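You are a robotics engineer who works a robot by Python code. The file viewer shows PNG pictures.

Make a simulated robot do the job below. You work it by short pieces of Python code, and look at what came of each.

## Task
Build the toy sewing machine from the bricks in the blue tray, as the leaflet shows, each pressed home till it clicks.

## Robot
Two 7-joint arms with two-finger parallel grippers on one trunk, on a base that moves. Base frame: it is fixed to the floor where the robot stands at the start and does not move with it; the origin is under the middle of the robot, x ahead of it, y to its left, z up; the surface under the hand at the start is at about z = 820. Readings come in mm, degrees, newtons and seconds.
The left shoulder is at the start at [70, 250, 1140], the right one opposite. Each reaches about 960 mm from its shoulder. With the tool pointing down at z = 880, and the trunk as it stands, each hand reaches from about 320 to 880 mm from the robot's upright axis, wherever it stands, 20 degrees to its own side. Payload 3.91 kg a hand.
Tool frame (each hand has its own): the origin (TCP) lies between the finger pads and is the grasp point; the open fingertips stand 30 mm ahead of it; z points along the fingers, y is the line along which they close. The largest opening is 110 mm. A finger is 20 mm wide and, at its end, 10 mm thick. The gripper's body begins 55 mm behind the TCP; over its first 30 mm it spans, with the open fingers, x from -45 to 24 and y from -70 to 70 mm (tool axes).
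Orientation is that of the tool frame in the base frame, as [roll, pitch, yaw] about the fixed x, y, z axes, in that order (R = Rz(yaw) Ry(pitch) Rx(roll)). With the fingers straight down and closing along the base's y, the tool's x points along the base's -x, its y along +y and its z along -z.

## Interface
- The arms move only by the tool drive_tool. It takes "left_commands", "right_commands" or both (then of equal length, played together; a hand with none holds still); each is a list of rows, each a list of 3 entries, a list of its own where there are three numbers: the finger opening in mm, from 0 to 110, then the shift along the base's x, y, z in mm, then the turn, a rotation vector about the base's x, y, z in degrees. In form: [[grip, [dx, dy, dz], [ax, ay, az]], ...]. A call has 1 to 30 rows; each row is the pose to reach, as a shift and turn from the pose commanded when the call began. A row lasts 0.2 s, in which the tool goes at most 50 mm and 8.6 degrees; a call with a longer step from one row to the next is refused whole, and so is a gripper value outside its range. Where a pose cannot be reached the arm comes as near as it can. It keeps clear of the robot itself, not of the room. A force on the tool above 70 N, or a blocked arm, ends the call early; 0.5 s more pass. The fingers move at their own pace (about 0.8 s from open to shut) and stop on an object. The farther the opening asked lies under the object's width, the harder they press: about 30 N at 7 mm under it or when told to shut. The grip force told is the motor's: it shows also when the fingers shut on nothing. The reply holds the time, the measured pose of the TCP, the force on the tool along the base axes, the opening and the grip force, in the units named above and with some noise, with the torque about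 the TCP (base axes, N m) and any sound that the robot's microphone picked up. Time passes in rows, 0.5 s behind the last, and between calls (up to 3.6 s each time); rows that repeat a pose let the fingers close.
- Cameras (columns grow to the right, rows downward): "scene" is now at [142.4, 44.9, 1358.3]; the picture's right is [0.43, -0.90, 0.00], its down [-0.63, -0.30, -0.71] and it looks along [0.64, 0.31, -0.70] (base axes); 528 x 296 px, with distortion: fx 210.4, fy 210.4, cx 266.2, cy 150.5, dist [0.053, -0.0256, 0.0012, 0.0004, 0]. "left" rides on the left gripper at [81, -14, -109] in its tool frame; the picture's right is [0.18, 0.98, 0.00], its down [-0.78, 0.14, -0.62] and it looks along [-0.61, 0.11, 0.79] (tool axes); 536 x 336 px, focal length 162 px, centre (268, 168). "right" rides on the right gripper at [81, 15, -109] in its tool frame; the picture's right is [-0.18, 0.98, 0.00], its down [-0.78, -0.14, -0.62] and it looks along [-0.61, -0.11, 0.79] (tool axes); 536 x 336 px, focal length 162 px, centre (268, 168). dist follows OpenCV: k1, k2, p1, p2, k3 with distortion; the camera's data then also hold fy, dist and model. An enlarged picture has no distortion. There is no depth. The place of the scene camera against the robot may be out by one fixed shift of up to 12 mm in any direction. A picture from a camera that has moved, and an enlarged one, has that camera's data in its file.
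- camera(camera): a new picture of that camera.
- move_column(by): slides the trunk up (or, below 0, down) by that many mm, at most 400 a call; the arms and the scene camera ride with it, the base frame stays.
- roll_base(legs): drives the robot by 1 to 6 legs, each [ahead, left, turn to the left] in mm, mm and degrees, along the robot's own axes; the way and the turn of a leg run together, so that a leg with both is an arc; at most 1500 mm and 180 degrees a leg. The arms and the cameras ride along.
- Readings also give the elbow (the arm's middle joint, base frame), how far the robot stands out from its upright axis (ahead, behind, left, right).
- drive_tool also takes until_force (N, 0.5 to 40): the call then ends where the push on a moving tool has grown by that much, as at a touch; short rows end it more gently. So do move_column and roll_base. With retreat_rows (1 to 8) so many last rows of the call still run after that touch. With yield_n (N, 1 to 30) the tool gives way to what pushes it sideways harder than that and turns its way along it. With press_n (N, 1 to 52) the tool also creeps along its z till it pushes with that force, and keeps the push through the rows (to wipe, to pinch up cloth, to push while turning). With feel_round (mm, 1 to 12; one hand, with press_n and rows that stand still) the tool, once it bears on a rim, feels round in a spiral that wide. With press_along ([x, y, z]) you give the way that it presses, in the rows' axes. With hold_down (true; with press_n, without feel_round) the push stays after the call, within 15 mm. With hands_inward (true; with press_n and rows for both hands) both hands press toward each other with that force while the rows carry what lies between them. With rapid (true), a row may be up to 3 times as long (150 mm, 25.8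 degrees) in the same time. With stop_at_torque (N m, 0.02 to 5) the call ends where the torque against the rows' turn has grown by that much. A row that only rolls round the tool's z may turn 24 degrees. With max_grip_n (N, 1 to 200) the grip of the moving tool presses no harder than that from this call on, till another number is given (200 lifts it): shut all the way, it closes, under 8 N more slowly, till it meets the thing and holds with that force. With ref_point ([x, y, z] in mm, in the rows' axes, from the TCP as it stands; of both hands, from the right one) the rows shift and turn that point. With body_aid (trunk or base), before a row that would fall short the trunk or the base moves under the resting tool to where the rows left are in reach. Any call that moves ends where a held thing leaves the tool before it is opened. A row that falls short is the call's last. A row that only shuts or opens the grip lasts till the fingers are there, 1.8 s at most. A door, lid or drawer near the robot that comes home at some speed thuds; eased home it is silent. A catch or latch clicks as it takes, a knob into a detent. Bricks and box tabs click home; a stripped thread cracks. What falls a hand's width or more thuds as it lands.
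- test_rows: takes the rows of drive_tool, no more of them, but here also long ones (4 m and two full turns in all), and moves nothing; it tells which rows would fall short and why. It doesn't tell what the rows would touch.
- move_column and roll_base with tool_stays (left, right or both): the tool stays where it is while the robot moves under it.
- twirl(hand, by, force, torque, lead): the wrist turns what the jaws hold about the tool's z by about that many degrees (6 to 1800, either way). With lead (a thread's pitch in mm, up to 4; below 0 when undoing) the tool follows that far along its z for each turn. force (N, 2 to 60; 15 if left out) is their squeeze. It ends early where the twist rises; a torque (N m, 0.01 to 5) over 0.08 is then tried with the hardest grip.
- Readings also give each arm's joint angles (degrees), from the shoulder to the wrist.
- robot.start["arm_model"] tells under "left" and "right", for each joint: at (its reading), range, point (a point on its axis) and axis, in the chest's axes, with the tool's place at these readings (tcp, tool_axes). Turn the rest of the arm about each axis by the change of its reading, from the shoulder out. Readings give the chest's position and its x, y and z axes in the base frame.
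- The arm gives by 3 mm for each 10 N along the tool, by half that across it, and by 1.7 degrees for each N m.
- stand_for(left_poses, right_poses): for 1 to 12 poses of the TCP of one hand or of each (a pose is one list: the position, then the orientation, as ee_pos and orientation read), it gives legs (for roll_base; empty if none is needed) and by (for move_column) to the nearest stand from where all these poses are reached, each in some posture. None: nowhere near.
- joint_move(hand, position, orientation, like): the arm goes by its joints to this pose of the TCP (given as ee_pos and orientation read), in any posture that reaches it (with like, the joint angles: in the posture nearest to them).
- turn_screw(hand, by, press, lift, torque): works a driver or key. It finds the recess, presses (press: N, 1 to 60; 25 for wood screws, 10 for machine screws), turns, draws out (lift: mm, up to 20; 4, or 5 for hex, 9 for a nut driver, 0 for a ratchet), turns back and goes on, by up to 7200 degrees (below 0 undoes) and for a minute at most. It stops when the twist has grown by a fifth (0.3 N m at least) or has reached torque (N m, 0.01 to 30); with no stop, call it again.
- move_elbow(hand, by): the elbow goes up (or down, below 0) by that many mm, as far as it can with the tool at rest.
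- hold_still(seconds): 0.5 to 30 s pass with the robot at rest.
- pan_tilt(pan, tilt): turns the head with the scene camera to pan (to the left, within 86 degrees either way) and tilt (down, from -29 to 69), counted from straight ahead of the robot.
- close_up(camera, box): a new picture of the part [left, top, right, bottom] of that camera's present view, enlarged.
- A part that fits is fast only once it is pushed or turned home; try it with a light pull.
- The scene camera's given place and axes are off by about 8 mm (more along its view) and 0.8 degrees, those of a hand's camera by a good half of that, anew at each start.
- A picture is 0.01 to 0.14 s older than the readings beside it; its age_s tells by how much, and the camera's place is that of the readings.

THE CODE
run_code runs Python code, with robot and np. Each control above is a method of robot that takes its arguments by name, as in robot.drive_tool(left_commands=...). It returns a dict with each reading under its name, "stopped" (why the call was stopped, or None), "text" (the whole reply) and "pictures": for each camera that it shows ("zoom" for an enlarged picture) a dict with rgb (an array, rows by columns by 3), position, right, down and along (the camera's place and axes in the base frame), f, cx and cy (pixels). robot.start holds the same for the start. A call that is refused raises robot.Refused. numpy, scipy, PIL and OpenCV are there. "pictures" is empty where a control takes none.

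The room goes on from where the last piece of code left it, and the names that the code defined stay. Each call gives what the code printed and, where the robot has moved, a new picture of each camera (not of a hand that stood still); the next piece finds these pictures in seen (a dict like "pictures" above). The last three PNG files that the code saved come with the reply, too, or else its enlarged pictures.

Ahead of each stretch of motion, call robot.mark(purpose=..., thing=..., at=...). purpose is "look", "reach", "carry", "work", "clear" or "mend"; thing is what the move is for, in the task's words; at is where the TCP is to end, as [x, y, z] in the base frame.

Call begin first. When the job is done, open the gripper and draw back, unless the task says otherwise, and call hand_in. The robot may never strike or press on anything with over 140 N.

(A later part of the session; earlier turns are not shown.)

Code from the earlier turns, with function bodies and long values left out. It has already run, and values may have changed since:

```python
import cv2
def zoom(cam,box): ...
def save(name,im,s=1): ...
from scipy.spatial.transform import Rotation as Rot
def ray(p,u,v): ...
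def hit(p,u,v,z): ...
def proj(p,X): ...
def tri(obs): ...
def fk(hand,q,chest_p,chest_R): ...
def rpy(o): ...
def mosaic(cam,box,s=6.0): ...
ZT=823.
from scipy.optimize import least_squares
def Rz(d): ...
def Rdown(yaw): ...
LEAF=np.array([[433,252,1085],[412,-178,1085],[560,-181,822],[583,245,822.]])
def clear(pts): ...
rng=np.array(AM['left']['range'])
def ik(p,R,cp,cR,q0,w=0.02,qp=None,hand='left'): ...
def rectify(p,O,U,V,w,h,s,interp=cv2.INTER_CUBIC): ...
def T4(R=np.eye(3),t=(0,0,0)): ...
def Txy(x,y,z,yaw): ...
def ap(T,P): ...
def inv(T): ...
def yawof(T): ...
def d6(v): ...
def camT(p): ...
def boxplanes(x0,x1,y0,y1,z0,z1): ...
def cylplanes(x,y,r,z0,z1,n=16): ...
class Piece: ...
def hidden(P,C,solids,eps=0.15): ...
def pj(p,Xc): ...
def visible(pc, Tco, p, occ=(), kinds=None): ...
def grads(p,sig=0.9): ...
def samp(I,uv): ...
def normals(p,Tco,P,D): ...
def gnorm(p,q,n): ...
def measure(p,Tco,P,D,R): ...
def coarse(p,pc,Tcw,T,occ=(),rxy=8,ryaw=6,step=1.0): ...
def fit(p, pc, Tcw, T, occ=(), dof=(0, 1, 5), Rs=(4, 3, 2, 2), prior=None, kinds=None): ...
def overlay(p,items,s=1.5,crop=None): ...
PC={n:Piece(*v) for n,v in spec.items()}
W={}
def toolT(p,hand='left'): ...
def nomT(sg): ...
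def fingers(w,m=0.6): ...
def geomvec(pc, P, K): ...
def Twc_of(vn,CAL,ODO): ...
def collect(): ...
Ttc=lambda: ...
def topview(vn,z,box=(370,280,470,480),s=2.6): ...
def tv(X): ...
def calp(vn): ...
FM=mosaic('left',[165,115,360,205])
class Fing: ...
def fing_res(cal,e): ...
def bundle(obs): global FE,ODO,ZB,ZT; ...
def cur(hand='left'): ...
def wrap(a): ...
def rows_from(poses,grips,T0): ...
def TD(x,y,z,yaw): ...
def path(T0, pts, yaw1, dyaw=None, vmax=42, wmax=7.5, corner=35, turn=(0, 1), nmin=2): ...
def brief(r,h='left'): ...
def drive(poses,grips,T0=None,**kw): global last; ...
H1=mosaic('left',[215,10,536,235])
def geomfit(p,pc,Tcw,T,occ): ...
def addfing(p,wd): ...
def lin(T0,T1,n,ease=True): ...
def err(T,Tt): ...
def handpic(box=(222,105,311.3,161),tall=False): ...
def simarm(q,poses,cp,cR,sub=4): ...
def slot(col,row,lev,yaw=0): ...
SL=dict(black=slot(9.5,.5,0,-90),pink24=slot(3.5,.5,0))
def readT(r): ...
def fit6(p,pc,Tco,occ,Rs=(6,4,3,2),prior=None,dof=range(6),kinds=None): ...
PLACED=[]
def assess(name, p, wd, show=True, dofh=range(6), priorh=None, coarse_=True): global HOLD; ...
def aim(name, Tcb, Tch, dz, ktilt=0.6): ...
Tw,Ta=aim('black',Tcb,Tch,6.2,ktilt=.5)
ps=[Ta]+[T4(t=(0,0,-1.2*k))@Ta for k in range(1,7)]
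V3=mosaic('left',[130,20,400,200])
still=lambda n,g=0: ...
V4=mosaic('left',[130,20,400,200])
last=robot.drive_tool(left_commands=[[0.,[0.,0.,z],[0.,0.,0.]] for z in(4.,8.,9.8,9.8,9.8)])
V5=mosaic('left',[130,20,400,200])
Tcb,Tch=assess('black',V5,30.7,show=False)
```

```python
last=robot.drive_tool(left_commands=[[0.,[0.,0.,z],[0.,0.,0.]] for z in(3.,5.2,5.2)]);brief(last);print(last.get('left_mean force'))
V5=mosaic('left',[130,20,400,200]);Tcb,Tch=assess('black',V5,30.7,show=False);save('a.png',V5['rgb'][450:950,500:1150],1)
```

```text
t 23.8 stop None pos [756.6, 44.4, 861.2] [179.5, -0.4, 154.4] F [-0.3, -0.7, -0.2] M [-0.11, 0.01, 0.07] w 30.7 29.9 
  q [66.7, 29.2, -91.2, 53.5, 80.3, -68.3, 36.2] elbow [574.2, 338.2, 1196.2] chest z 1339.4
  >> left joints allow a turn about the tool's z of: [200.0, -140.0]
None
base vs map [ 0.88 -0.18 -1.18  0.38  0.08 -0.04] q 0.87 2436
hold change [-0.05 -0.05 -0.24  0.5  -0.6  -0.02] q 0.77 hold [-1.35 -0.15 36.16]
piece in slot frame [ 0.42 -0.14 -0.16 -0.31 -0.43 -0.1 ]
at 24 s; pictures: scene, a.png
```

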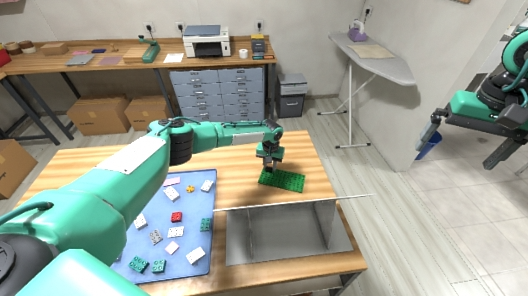

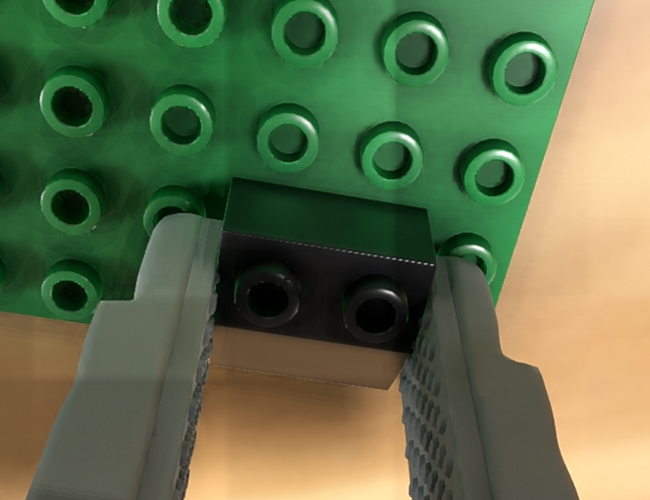

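```python
def boxpts(x0,x1,y0,y1,z0,z1,st=12):
    g=[np.linspace(a,b,max(2,int((b-a)/st)+1)) for a,b in((x0,x1),(y0,y1),(z0,z1))];return np.stack(np.meshgrid(*g),-1).reshape(-1,3)
GP=np.vstack([boxpts(-45,24,-70,70,-100,-55,23),boxpts(60,115,-35,10,-145,-95,25),boxpts(-45,45,-45,45,-230,-100,45),boxpts(-10,10,-40,40,-55,30,28)])
from scipy.spatial import cKDTree
lpf=np.array([LEAF[0]+(LEAF[1]-LEAF[0])*a+(LEAF[3]-LEAF[0])*b for a in np.linspace(0,1,90) for b in np.linspace(0,1,60)])+[4,0,0];LT=cKDTree(lpf)
def check(ps,verbose=True):
    cp=np.array(last['chest position']);cR=np.array(last['chest axes']).T
    o=simarm(last['left_joint angles'],ps,cp,cR,sub=3);Q=np.array([x[0] for x in o])
    marg=np.minimum(Q-rng[:,0],rng[:,1]-Q).min(0);ca=min(x[2] for x in o);cg=min(LT.query(ap(T,GP))[0].min() for T in ps)
    dq=np.abs(np.diff(np.vstack([last['left_joint angles'],Q]),axis=0)).max()
    if verbose: print(len(ps),'rows; arm clearance',round(ca),'gripper clearance',round(cg),'joint margins',marg.round(0),'max dq',round(dq),'end q',Q[-1].round(0),o[-1][1].round(0))
    return ca>115 and cg>20 and marg.min()>2 and len(ps)<=30
def ztop(): return max([ZT+24]+[W['base'][2,3]+SL[n][2,3]+PC[n].h+4.5 for n in PLACED])
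def plan_reach(Tg,T0,wrel,wapp,rise=None,dyaw=None):
    # open, rise, cross to the tray, come down on Tg
    z1=max(ztop()+30+14,T0[2,3]+22);z2=ZT+24+30+22;p0,p1=T0[:3,3],Tg[:3,3]
    pts=[[p0[0],p0[1],z1+12]]
    xm=p0[0]+(p1[0]-p0[0])*(250-p0[1])/(p1[1]-p0[1])
    if xm<670: pts.append([670,265,(z1+z2)/2+12])
    pts+=[[p1[0],p1[1],z2+12],p1]
    Ls=np.linalg.norm(np.diff(np.vstack([p0,pts]),axis=0),axis=1);L=Ls.sum()
    ps=path(T0,pts,yawof(Tg),dyaw=dyaw,turn=((Ls[0]+5)/L,1-(Ls[-1]+5)/L),corner=24)
    d=np.array([np.linalg.norm(T[:2,3]-p0[:2]) for T in ps]);g=wrel+(wapp-wrel)*np.clip((d-10)/120,0,1)
    return [T0]+ps,[wrel]+list(g)
def grasp_pose(n,yaw,h,off=0):
    T=TD(W[n][0,3],W[n][1,3],W[n][2,3]+h+30,yaw);return T@T4(t=(off,0,0))
def look_tray(box=(130,10,400,180),names=None,wd=None,upd=True):
    p=mosaic('left',box);Tcw=inv(readT(last)@Ttc());occ=[(inv(Ttc()),fingers(wd or last['left_width'],.6))];res={}
    for n in names or [n for n in W if n!='base' and n not in PLACED]:
        oc=occ+[(Tcw@W[m],PC[m].solids[:1]) for m in W if m not in PLACED+[n,'base'] and np.linalg.norm(W[m][:2,3]-W[n][:2,3])<90]
        P,_,_=visible(PC[n],Tcw@W[n],p,oc)
        if len(P)<0.25*len(PC[n].P): continue
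        T,sc=coarse(p,PC[n],Tcw,W[n],oc,rxy=4,ryaw=1.5,step=.4);T,d=fit(p,PC[n],Tcw,T,oc,dof=(0,1,2,5),Rs=(6,4,3,2))
        if d is None: continue
        res[n]=(T,d);print(' ',n,T[:3,3]-W[n][:3,3],round(wrap(yawof(T)-yawof(W[n])),2),'q',round(d['q'],2))
    return p,res,Tcw
PLACED.append('black');W['base']=Txy(W['base'][0,3],W['base'][1,3]-.3,W['base'][2,3]-.5,yawof(W['base'])+.1)
T0=readT(last);Tg=grasp_pose('pink24',yawof(W['pink24'])+180,11)
ps,gs=plan_reach(Tg,T0,38,41)
if check(ps):
    robot.mark(purpose='clear',thing='black slope brick',at=[float(x) for x in ps[0][:3,3]+[0,0,30]])
    r=drive(ps[:1],gs[:1],T0)
    robot.mark(purpose='reach',thing='pink 2x4 tile',at=[float(x) for x in Tg[:3,3]])
    r=drive(ps[1:],gs[1:],T0);print(err(readT(r),Tg))
    p,res,Tcw=look_tray();save('a.png',overlay(p,[(Tcw@T,d['P'],(255,0,0)) for T,d in res.values()],1))
```

```text
15 rows; arm clearance 178 gripper clearance 119 joint margins [101.  51.  52.  50.  73.  44. 125.] max dq 10 end q [ 59.  74. -95.  75.  91. -54. -47.] [ 512.  625. 1271.]
t 24.4 stop None pos [756.8, 43.9, 861.0] [179.5, -0.5, 154.4] F [-0.5, 0.2, 0.6] M [-0.02, 0.0, -0.01] w 37.5 0.0 
  q [66.7, 29.0, -91.2, 53.2, 80.4, -68.4, 36.0] elbow [574.8, 336.7, 1196.3] chest z 1339.5
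  >> left joints allow a turn about the tool's z of: [200.0, -140.0]
t 28.4 stop None pos [761.4, 465.0, 864.5] [-179.9, 0.2, 96.6] F [-0.3, 0.4, 0.1] M [0.01, 0.0, 0.01] w 40.6 0.0 
  q [57.3, 74.4, -93.2, 75.9, 90.0, -53.9, -46.4] elbow [507.4, 632.8, 1272.3] chest z 1342.1
  >> left joints allow a turn about the tool's z of: [120.0, -210.0]
[-1.68  2.35  2.18 -0.21  0.08  0.31]
  redR [-1.63 -0.01  0.48] -0.12 q 0.56
  pink24 [-2.21  0.56  3.  ] -0.12 q 1.0
  w24B [-2.33  0.41  2.44] -0.23 q 0.75
at 28 s; pictures: scene, left, a.png
```

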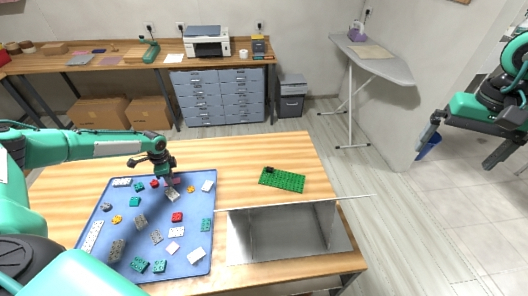

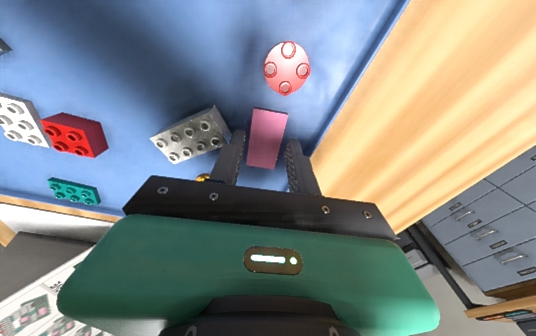

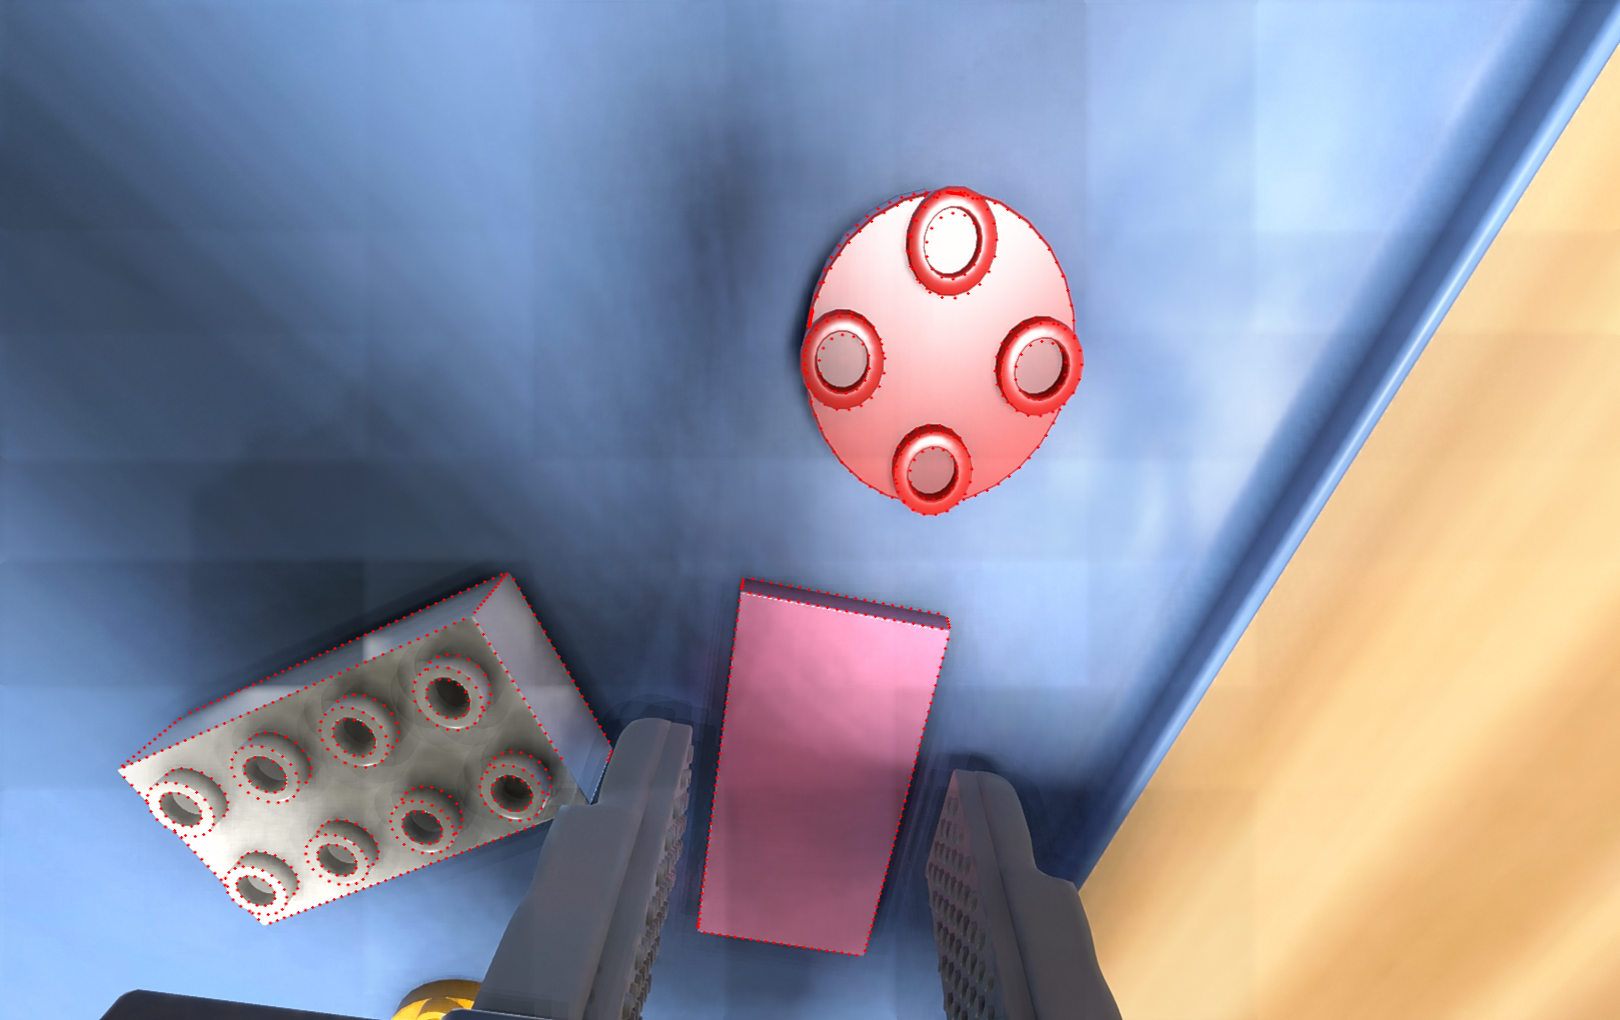

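```python
Tw=readT(last)
for dz in(1,2,3):
    T,d=fit(p,PC['redR'],Tcw,T4(t=(-2.2,.5,dz))@W['redR'],[],dof=(0,1,2,5),Rs=(6,4,3,2),kinds=(3,4));print(T[:3,3]-W['redR'][:3,3],d['q'],geomfit(p,PC['redR'],Tcw,T,[]))
Tp=res['pink24'][0];zf=W['pink24'][2,3]+2.7
Tg=TD(Tp[0,3],Tp[1,3],zf+30+4.3,yawof(Tp)+180);print(err(Tg,Tw))
r=drive(lin(Tw,Tg,3),41,Tw)
def rel_piece(n,Tguess,wd,box=(222,100,311.3,205),dof=(0,1,2,5),prior=None):
    p=mosaic('left',box);Tct=inv(Ttc());T,d=fit(p,PC[n],Tct,Tguess,[(Tct,fingers(wd,.2))],dof=dof,Rs=(10,8,6,4,3,2),prior=prior)
    print(n,'in tool',T[:3,3],Rot.from_matrix(T[:3,:3]).as_euler('xyz',degrees=True),'q',round(d['q'],2));return T,d,p
T,d,p2=rel_piece('pink24',inv(Tg)@T4(t=(0,0,-.3))@Tp,41);save('a.png',overlay(p2,[(inv(Ttc())@T,d['P'],(255,255,0))],1.5))
```

```text
[-2.01  0.32  2.87] 0.7573529411764706 [ 0.01  0.   -0.13 -0.05  0.07 -0.61  0.21  0.07]
[-2.01  0.33  2.87] 0.7573529411764706 [ 0.01  0.   -0.13 -0.08  0.07 -0.61  0.21  0.07]
[-1.99  0.32  2.74] 0.7720588235294118 [ 0.01 -0.02 -0.01 -0.05  0.07 -0.6   0.21  0.07]
[-0.53 -1.79 -6.18  0.21 -0.08 -0.43]
t 30.1 stop None pos [761.3, 462.6, 857.3] [-179.9, -0.3, 96.1] F [0.3, 0.0, -0.3] M [-0.05, 0.02, -0.01] w 40.6 0.0 
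  q [56.9, 73.6, -93.3, 75.4, 89.4, -53.7, -46.4] elbow [510.4, 628.0, 1268.6] chest z 1342.1
  >> left joints allow a turn about the tool's z of: [120.0, -210.0]
pink24 in tool [ 0.48 -0.5  34.44] [180.     0.   179.92] q 0.96
at 30 s; pictures: scene, left, a.png
```

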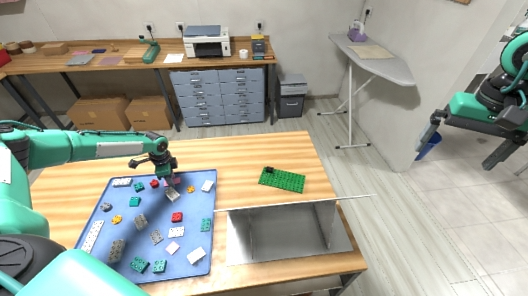

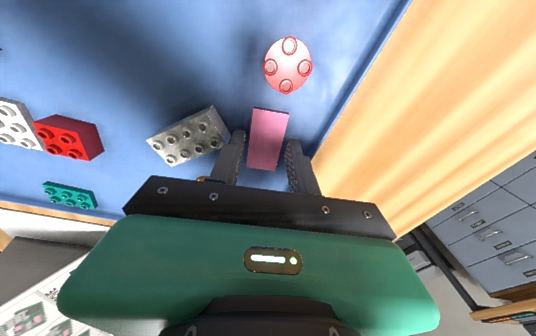

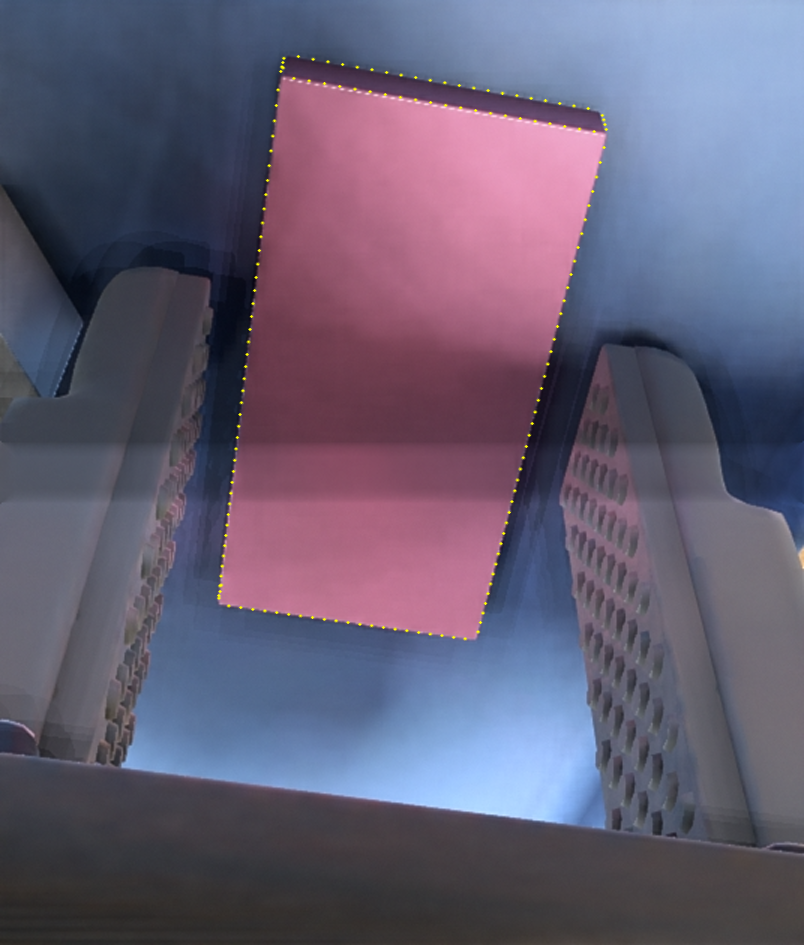

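```python
def crop(p,X,r=45,s=6):
    uv=pj(p,ap(inv(Ttc()),np.array([X],float)))[0];u,v=np.round(uv).astype(int)
    im=p['rgb'][v-r:v+r,u-r:u+r].astype(float);im=(255*(im/255)**.7).astype(np.uint8)
    im=cv2.resize(im,None,fx=s,fy=s,interpolation=cv2.INTER_CUBIC);c=(uv-[u-r,v-r]+.5)*s-.5
    cv2.drawMarker(im,(int(c[0]),int(c[1])),(255,0,0),cv2.MARKER_CROSS,14,1);return im
rowsI=[]
for sg in(-1,1): rowsI.append(np.hstack([crop(P_,(9.6,sg*wd/2,30)) for P_,wd in((FM,109.9),(H1,43.9),(p2,40.6))]))
save('a.png',np.vstack(rowsI))
# fit with the right finger's clean edges in all three pictures, the left one's in the wide picture and its tip edge
ds=[]
for P_,wd in((FM,109.9),(H1,43.9),(p2,40.6)):
    Fg=Fing(wd+1,9.65,zmin=-20);m,n,w=measure(P_,inv(Ttc()),Fg.P,Fg.D,4)
    if wd<100: w=w*~((Fg.P[:,1]<0)&np.isin(Fg.K,(0,3)))
    ds.append((P_,Fg,m,n,w))
def f(x):
    out=[]
    for P_,Fg,m,n,w in ds:
        P=Fg.P.copy();P[:,0]+=np.sign(P[:,0])*x[6];P[:,1]+=np.sign(P[:,1])*x[7]
        r=((pj(P_,ap(inv(Ttc())@d6(x[:6]),P))-m)*n).sum(1);out.append(w*np.sign(r)*np.sqrt(np.log1p(r**2)))
    return np.r_[np.concatenate(out),x[3:6]/.03]
s=least_squares(f,np.zeros(8));print(s.x,s.cost)
```

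```text
[ 0.32  0.05 -0.56  0.08 -0.01  0.03 -0.01 -0.04] 77.75859762203811
at 30 s; pictures: a.png
```

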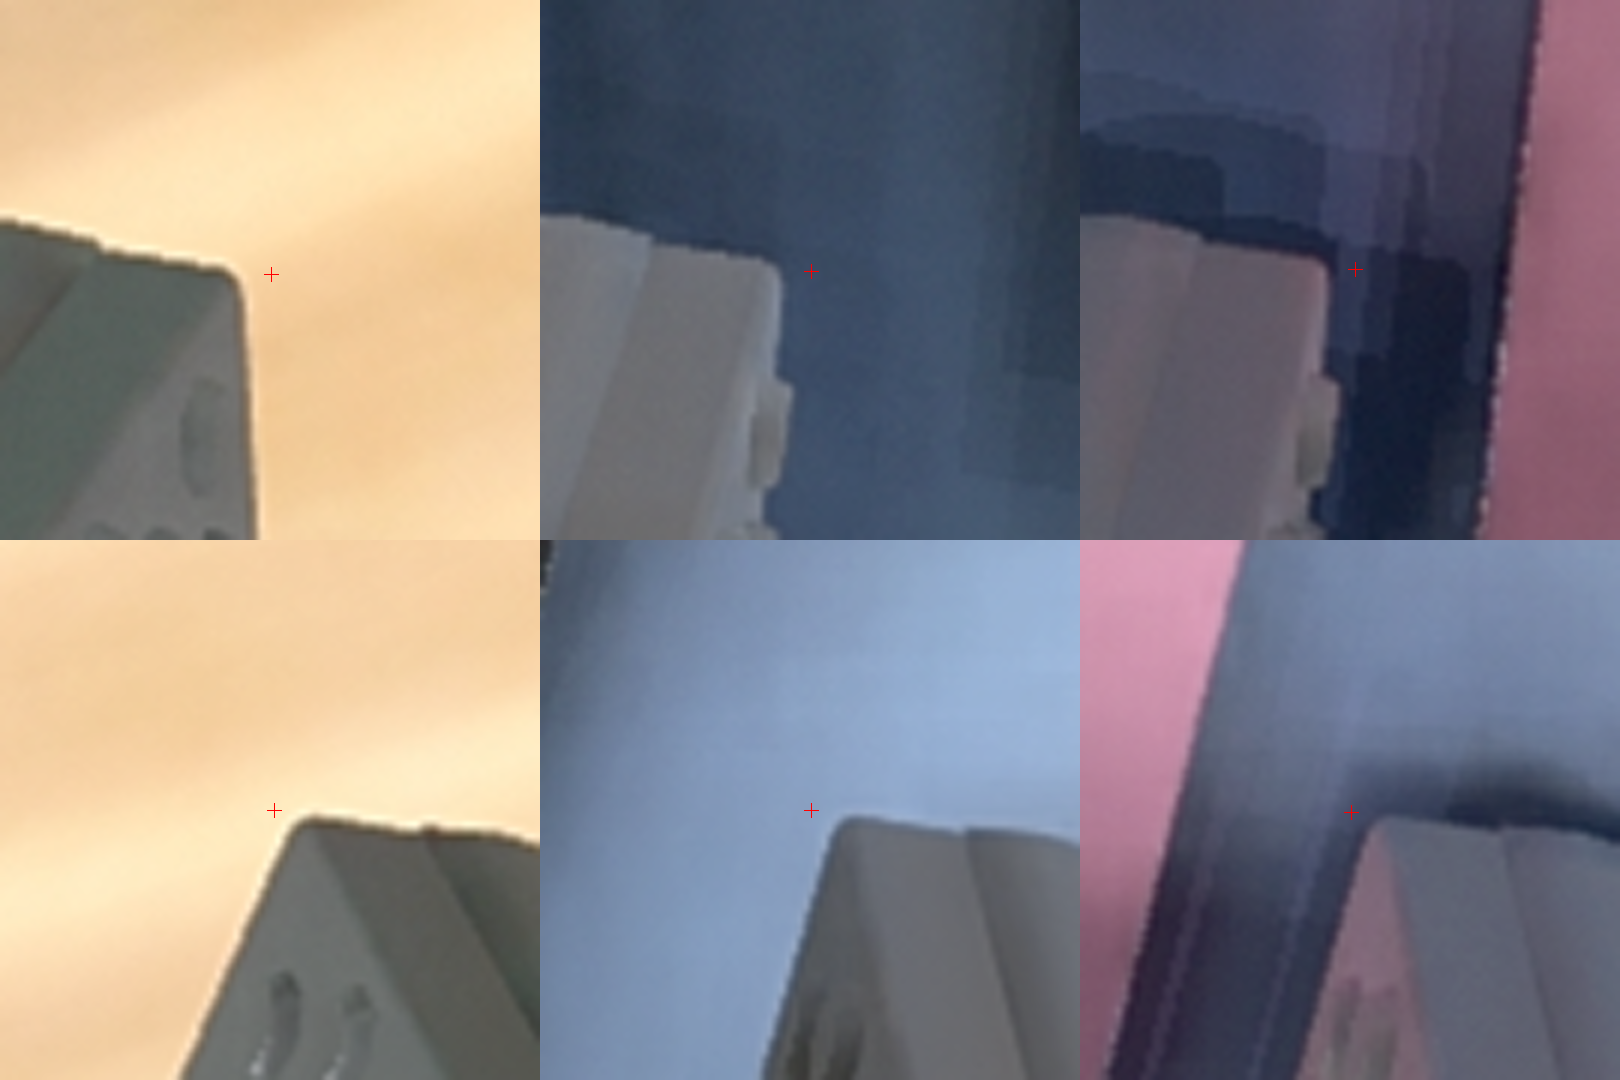

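```python
last=robot.drive_tool(left_commands=[[38.,[0.,0.,-.7],[0.,0.,0.]],[0.,[0.,0.,-.7],[0.,0.,0.]]]);brief(last)
T,d,p2=rel_piece('pink24',T4(t=(0,.5,-.7))@T,last['left_width'],dof=range(6));save('a.png',overlay(p2,[(inv(Ttc())@T,d['P'],(255,255,0))],1.5))
```

```text
t 31.2 stop None pos [762.5, 462.5, 857.1] [-179.9, -0.2, 96.0] F [0.7, 0.6, 0.4] M [0.01, -0.04, 0.04] w 30.9 29.5 
  q [56.7, 73.5, -93.2, 75.2, 89.6, -53.6, -46.6] elbow [507.8, 625.6, 1269.9] chest z 1342.1
  >> left joints allow a turn about the tool's z of: [120.0, -210.0]
pink24 in tool [ 0.86  0.   33.96] [179.98   0.33 179.89] q 0.98
at 31 s; pictures: scene, left, a.png
```

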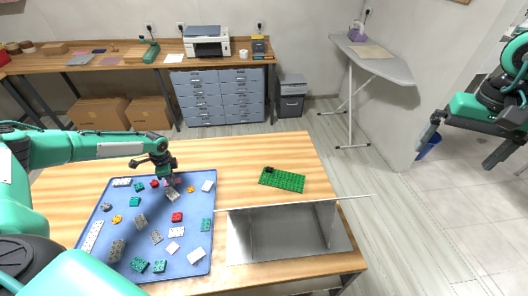

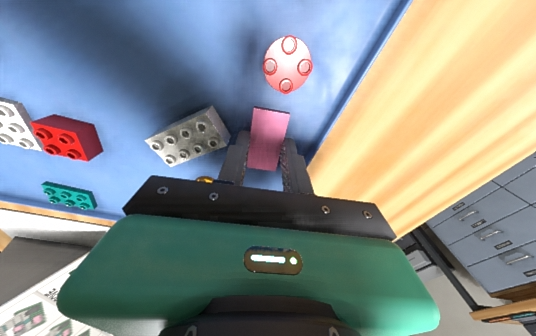

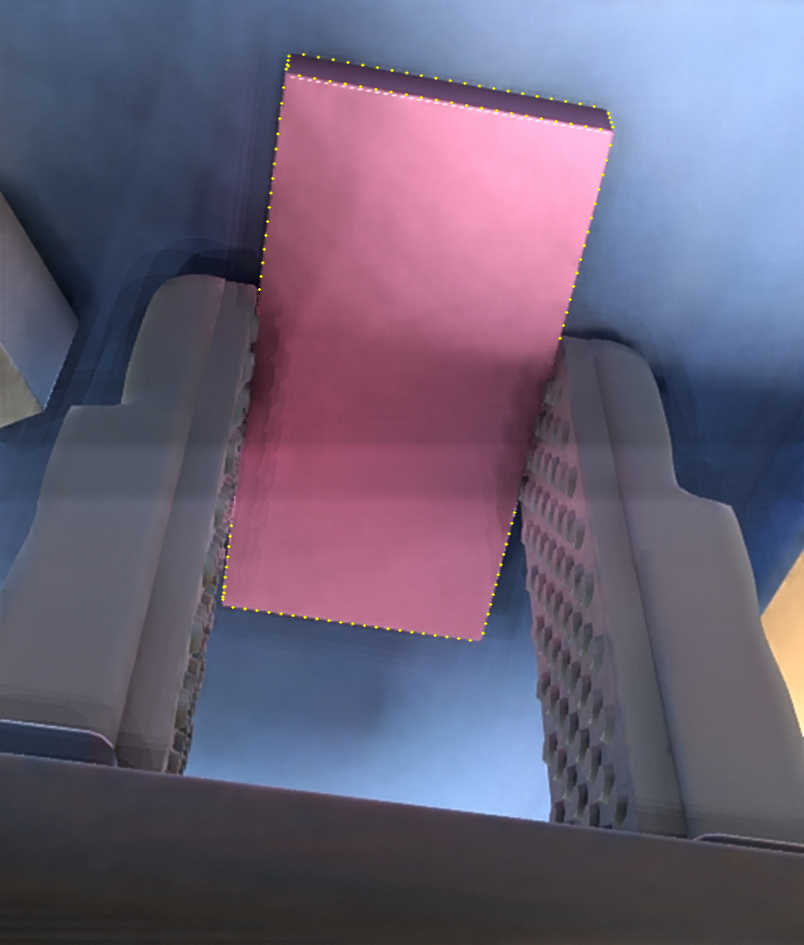

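```python
HOLD=T.copy()
def plan_carry(name,T0,hover=6.,flip=None,dyaw=None):
    Tt=W['base']@SL[name]@inv(HOLD);Tt=TD(*Tt[:3,3],yawof(Tt));hv=Tt[:3,3]+[0,0,4.4+hover];hz=HOLD[2,3]
    z1=ZT+24+hz+20;z2=max(ztop()+hz+14,hv[2]+16);p0=T0[:3,3]
    pts=[[p0[0],p0[1],z1+10]]
    xm=p0[0]+(hv[0]-p0[0])*(250-p0[1])/(hv[1]-p0[1])
    if xm<670: pts.append([670,265,max(z1,z2)+10])
    elif z2>z1+15: pts.append([xm,250,z2+10])
    pts+=[[hv[0],hv[1],z2+10],hv]
    Ls=np.linalg.norm(np.diff(np.vstack([p0,pts]),axis=0),axis=1);L=Ls.sum()
    return path(T0,pts,yawof(Tt),dyaw=dyaw,turn=((Ls[0]+5)/L,1-(Ls[-1]+5)/L),corner=22),Tt
SL['pink24']=slot(3.5,.5,0,180)
Tv=W['pink24']@inv(HOLD);print('reading minus vision',err(readT(last),Tv))
T0=TD(*(Tv[:3,3]+[-1.2,0,1.4]),yawof(Tv))
ps,Tt=plan_carry('pink24',T0);print(Tt[:3,3],yawof(Tt))
if check(ps):
    robot.mark(purpose='carry',thing='pink 2x4 tile',at=[float(x) for x in Tt[:3,3]])
    r=drive(ps,0,T0);print(err(readT(r),ps[-1]))
    V=mosaic('left',[160,10,400,200]);Tcb,Tch=assess('pink24',V,30.9)
```

```text
reading minus vision [-0.68  0.91  1.83 -0.15  0.1  -0.17]
[714.79 -43.28 859.63] 64.54084701752721
16 rows; arm clearance 152 gripper clearance 103 joint margins [100.  42.  54.  45.  74.  43. 122.] max dq 7 end q [ 68.  19. -92.  47.  80. -69. -50.] [ 556.  263. 1195.]
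t 35.0 stop None pos [713.0, -44.0, 873.0] [180.0, -0.2, 64.8] F [0.6, 0.3, 0.2] M [0.02, 0.0, 0.03] w 30.9 30.0 
  q [68.7, 19.5, -93.2, 49.5, 80.5, -69.1, -47.5] elbow [559.2, 271.3, 1199.4] chest z 1340.8
  >> left joints allow a turn about the tool's z of: [120.0, -220.0]
[-1.79 -0.72  2.97  0.18 -0.09  0.26]
base vs map [-0.48  0.45 -0.71 -0.09  0.12 -0.11] q 0.87 1981
hold change [ 0.01 -0.06 -0.05  0.15 -0.1   0.03] q 1.0 hold [ 0.87 -0.06 33.91]
piece in slot frame [ 1.68 -0.72 14.08 -0.1  -0.1   0.35]
at 35 s; pictures: scene, left, a.png
```

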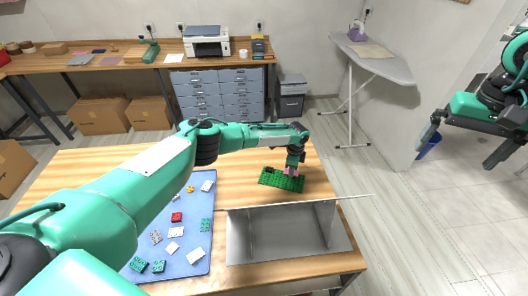

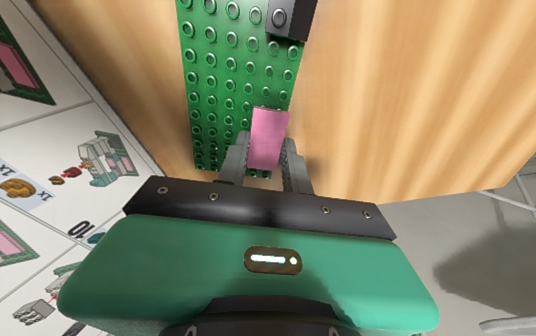

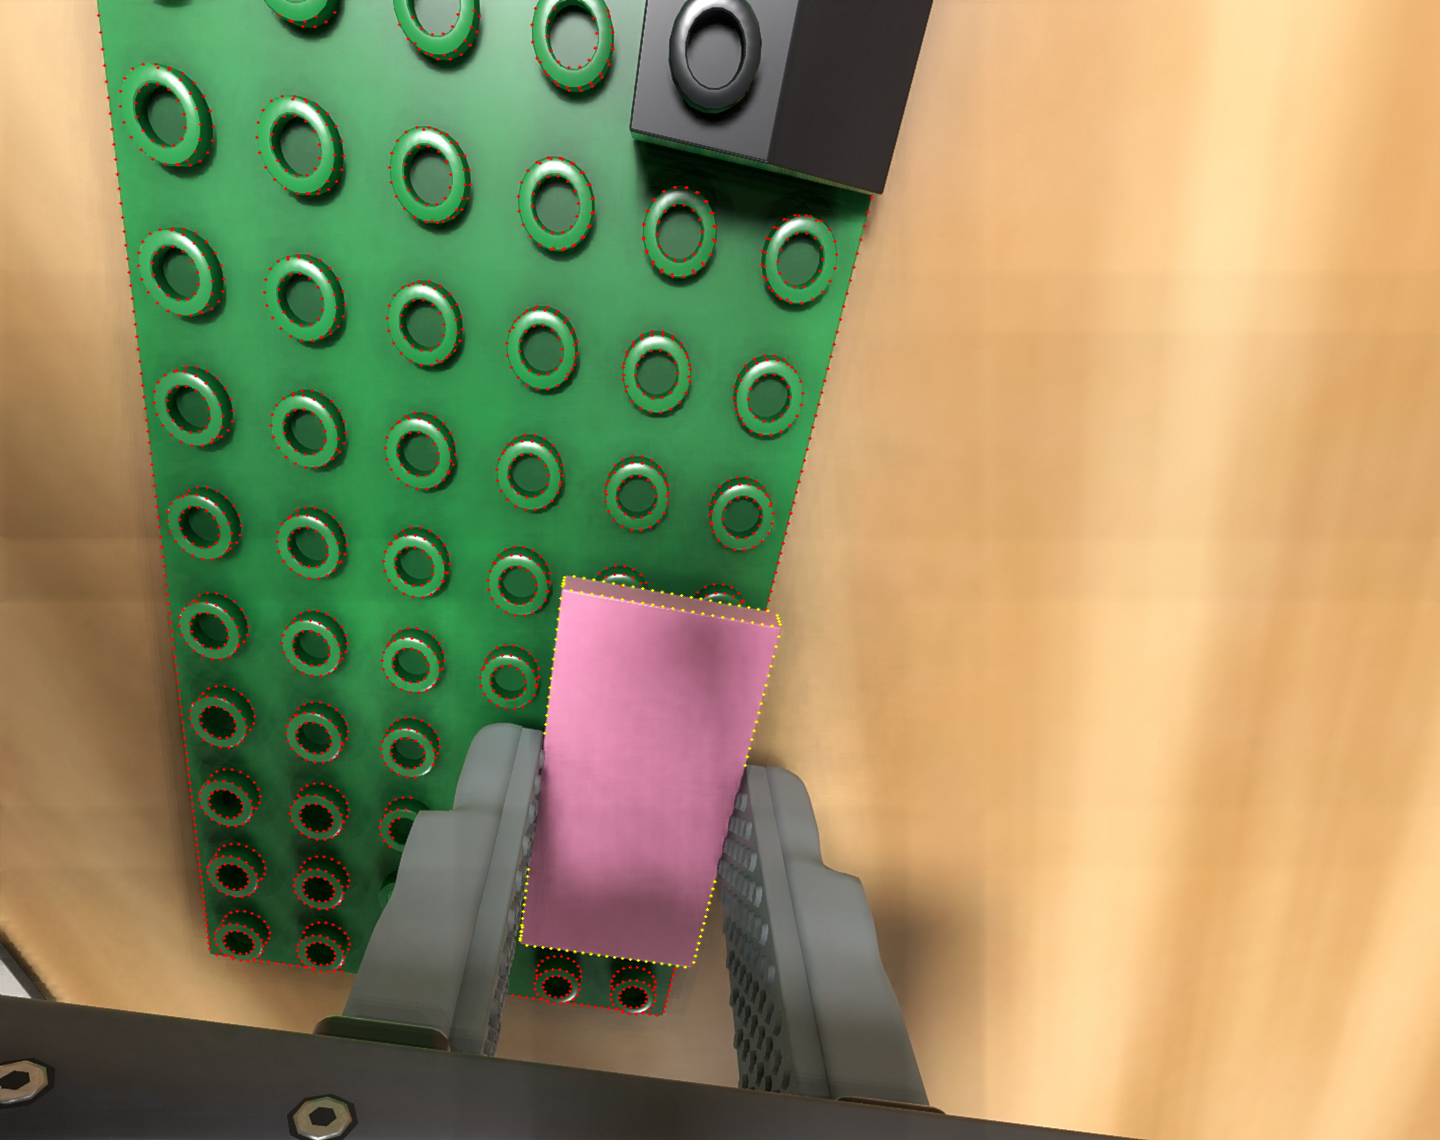

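```python
def setdown(name,Tcb,Tch,F=3.5,ktilt=.7,bias=(0,0)):
    z0=(inv(Tcb@SL[name])@Tch)[2,3];zs=[z for z in(z0-(z0-6.5)*.55,6.5) if z0>7.5] or [min(z0,6.)]
    ps=[]
    for z in zs: Tw,Ta=aim(name,Tcb,Tch,z,ktilt);Ta=T4(t=(bias[0],bias[1],0))@Ta;ps.append(Ta)
    print('correction',err(Ta,Tw))
    ps+=[T4(t=(0,0,-1.4*k))@Ta for k in range(1,8)]
    return drive(ps,0,Tw,until_force=F)
r=setdown('pink24',Tcb,Tch)
V=mosaic('left',[160,10,400,200]);Tcb,Tch=assess('pink24',V,30.9,show=False);save('a.png',V['rgb'][500:1100,300:1000],1.5)
Lf=mosaic('left',[0,30,150,336],s=4);save('b.png',Lf)
```

```text
correction [ 1.29  1.17 -7.59  0.03 -0.09 -0.35]
t 36.3 stop stopped in row 4 (left hand): the force on the tool changed by as much as was asked; the commanded pose now lies on the row's line, as far along as the tool got pos [715.2, -42.9, 862.3] [-180.0, -0.2, 64.4] F [0.4, -0.9, 0.2] M [-0.01, 0.0, 0.0] w 30.9 30.3 
  q [67.8, 18.7, -92.9, 47.5, 80.5, -68.4, -49.3] elbow [553.4, 265.4, 1194.0] chest z 1340.7
  >> left joints allow a turn about the tool's z of: [120.0, -220.0]
  >> stopped in row 4 (left hand): the force on the tool changed by as much as was asked; the commanded pose now lies on the row's line, as far along as the tool got
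base vs map [ 0.5   0.45 -0.89 -0.12  0.02 -0.14] q 0.87 1991
hold change [-0.02 -0.04  0.01  0.08 -0.1   0.01] q 0.98 hold [ 0.84 -0.04 33.97]
piece in slot frame [ 0.14 -0.02  3.47 -0.13 -0.11 -0.  ]
at 36 s; pictures: scene, left, a.png, b.png
```

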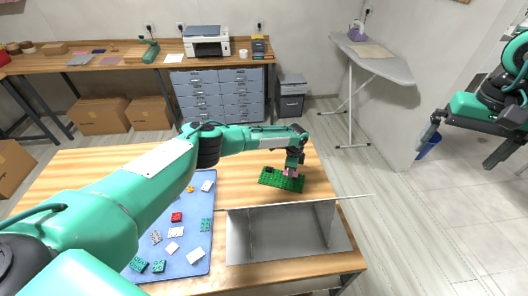

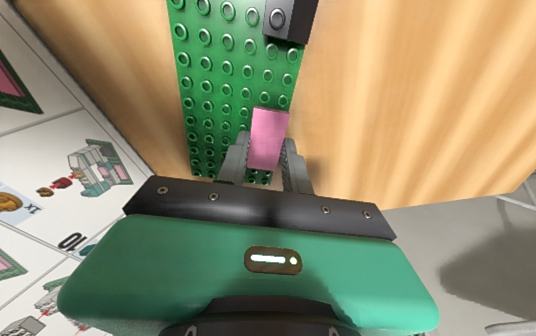

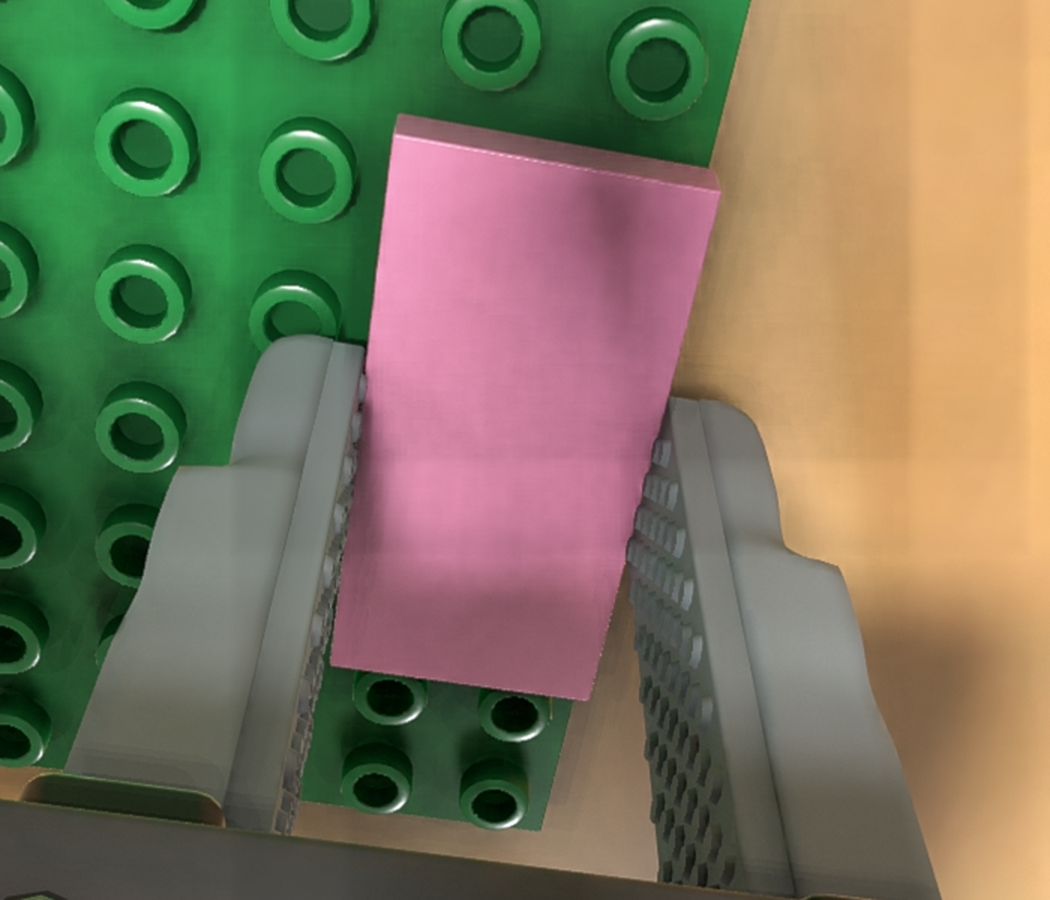

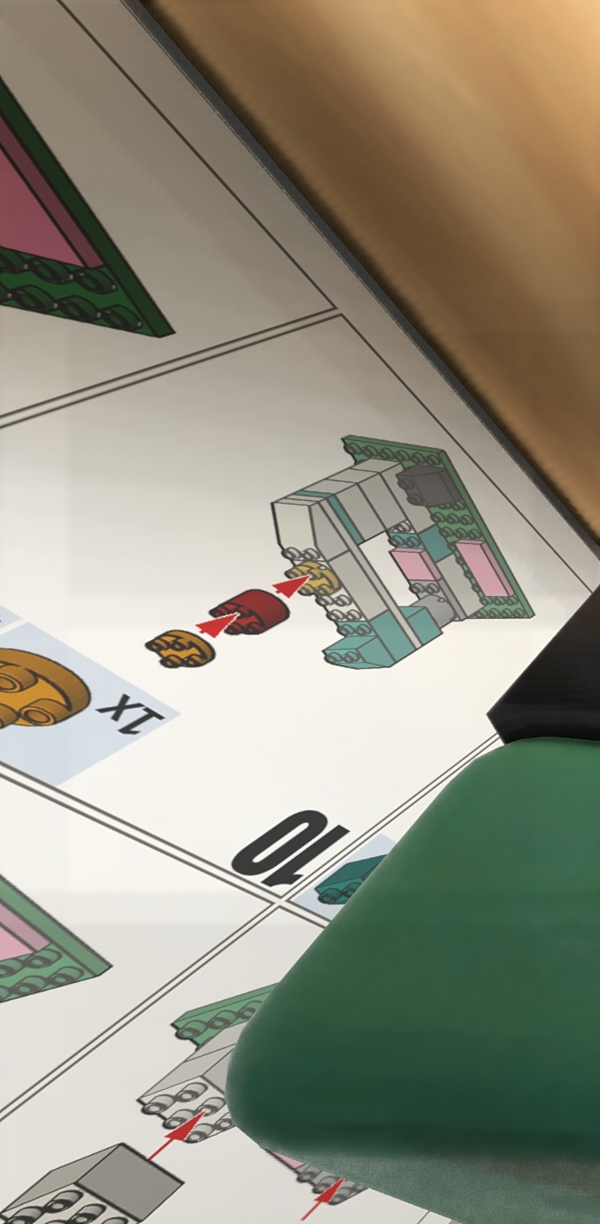

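```python
def press(name,thing,F=30,n=5,box=(160,10,400,200),**kw):
    global last
    robot.mark(purpose='work',thing=thing+' (press home)',at=[float(x) for x in np.array(last['left_ee_pos'])-[0,0,3]])
    last=robot.drive_tool(left_commands=still(n),press_n=F,**kw);brief(last)
    V=mosaic('left',box);out=assess(name,V,last['left_width'],show=False);save('a.png',V['rgb'][400:1140,250:1050],1.3);return out
Tcb,Tch=press('pink24','pink 2x4 tile')
```

```text
t 37.5 stop None pos [715.9, -41.5, 860.0] [-179.6, -0.1, 64.3] F [-3.7, 7.4, 32.0] M [0.27, 0.48, -0.08] w 30.9 30.2 
  q [67.2, 17.2, -92.2, 44.1, 80.9, -68.7, -51.4] elbow [550.7, 257.8, 1191.5] chest z 1341.0
  >> left joints allow a turn about the tool's z of: [120.0, -220.0]
base vs map [ 1.01  1.94 -1.   -0.23  0.07 -0.25] q 0.86 1939
hold change [-0.01 -0.06 -0.03  0.1  -0.11  0.02] q 0.98 hold [ 0.86 -0.06 33.93]
piece in slot frame [ 0.15 -0.    1.24 -0.56 -0.11 -0.01]
at 38 s; pictures: scene, a.png
```

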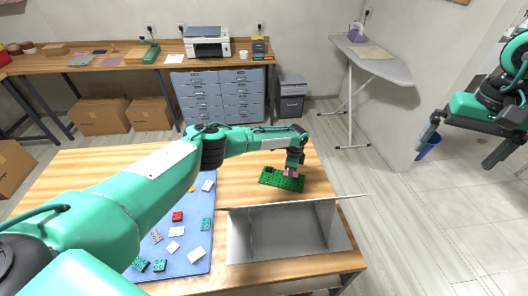

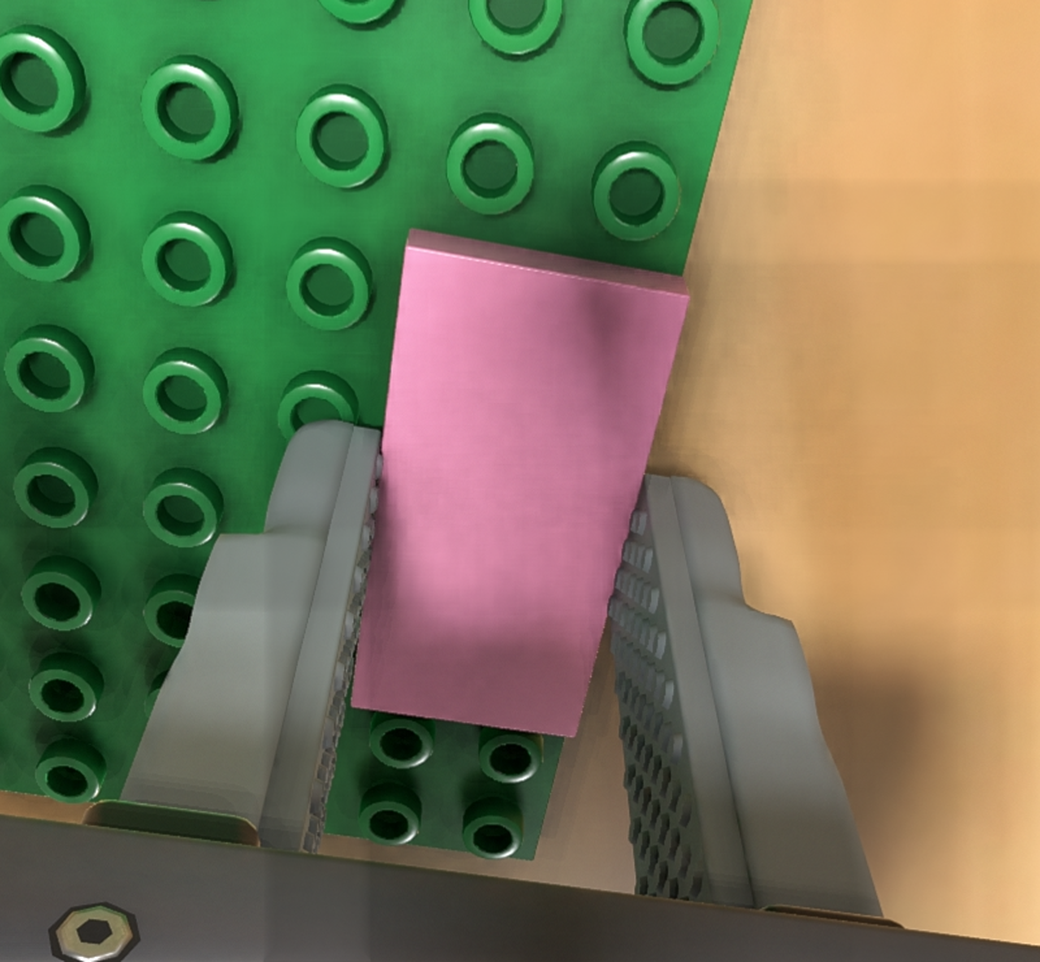

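```python
def R_(g,z,x=0.,y=0.): return [float(g),[float(x),float(y),float(z)],[0.,0.,0.]]
robot.mark(purpose='work',thing='pink 2x4 tile (press home with the fingertips)',at=[715,-42,857])
last=robot.drive_tool(left_commands=[R_(0,8),R_(0,14),R_(37,14),R_(37,22),R_(37,23),R_(8,23)]);brief(last)
V=mosaic('left',[160,10,400,200]);HOLD=T4(t=(0,0,8))@HOLD;Tcb,Tch=assess('pink24',V,8,show=True)
```

```text
t 40.0 stop None pos [716.7, -42.2, 868.8] [180.0, -0.5, 64.3] F [-0.5, -0.5, -0.2] M [0.01, -0.01, -0.01] w 7.3 0.1 
  q [68.0, 19.2, -92.1, 48.3, 79.7, -69.4, -49.0] elbow [557.9, 268.2, 1196.1] chest z 1342.3
  >> left joints allow a turn about the tool's z of: [120.0, -220.0]
base vs map [ 0.3   0.41 -0.74 -0.05 -0.05  0.25] q 0.88 2138
hold change [ 40.82   1.87 -78.28   4.46  37.04   2.46] q 0.25 hold [ 41.68   1.87 -36.32]
piece in slot frame [-41.39   3.42  80.51  -4.33  37.26  -2.92]
at 40 s; pictures: scene, left, a.png
```

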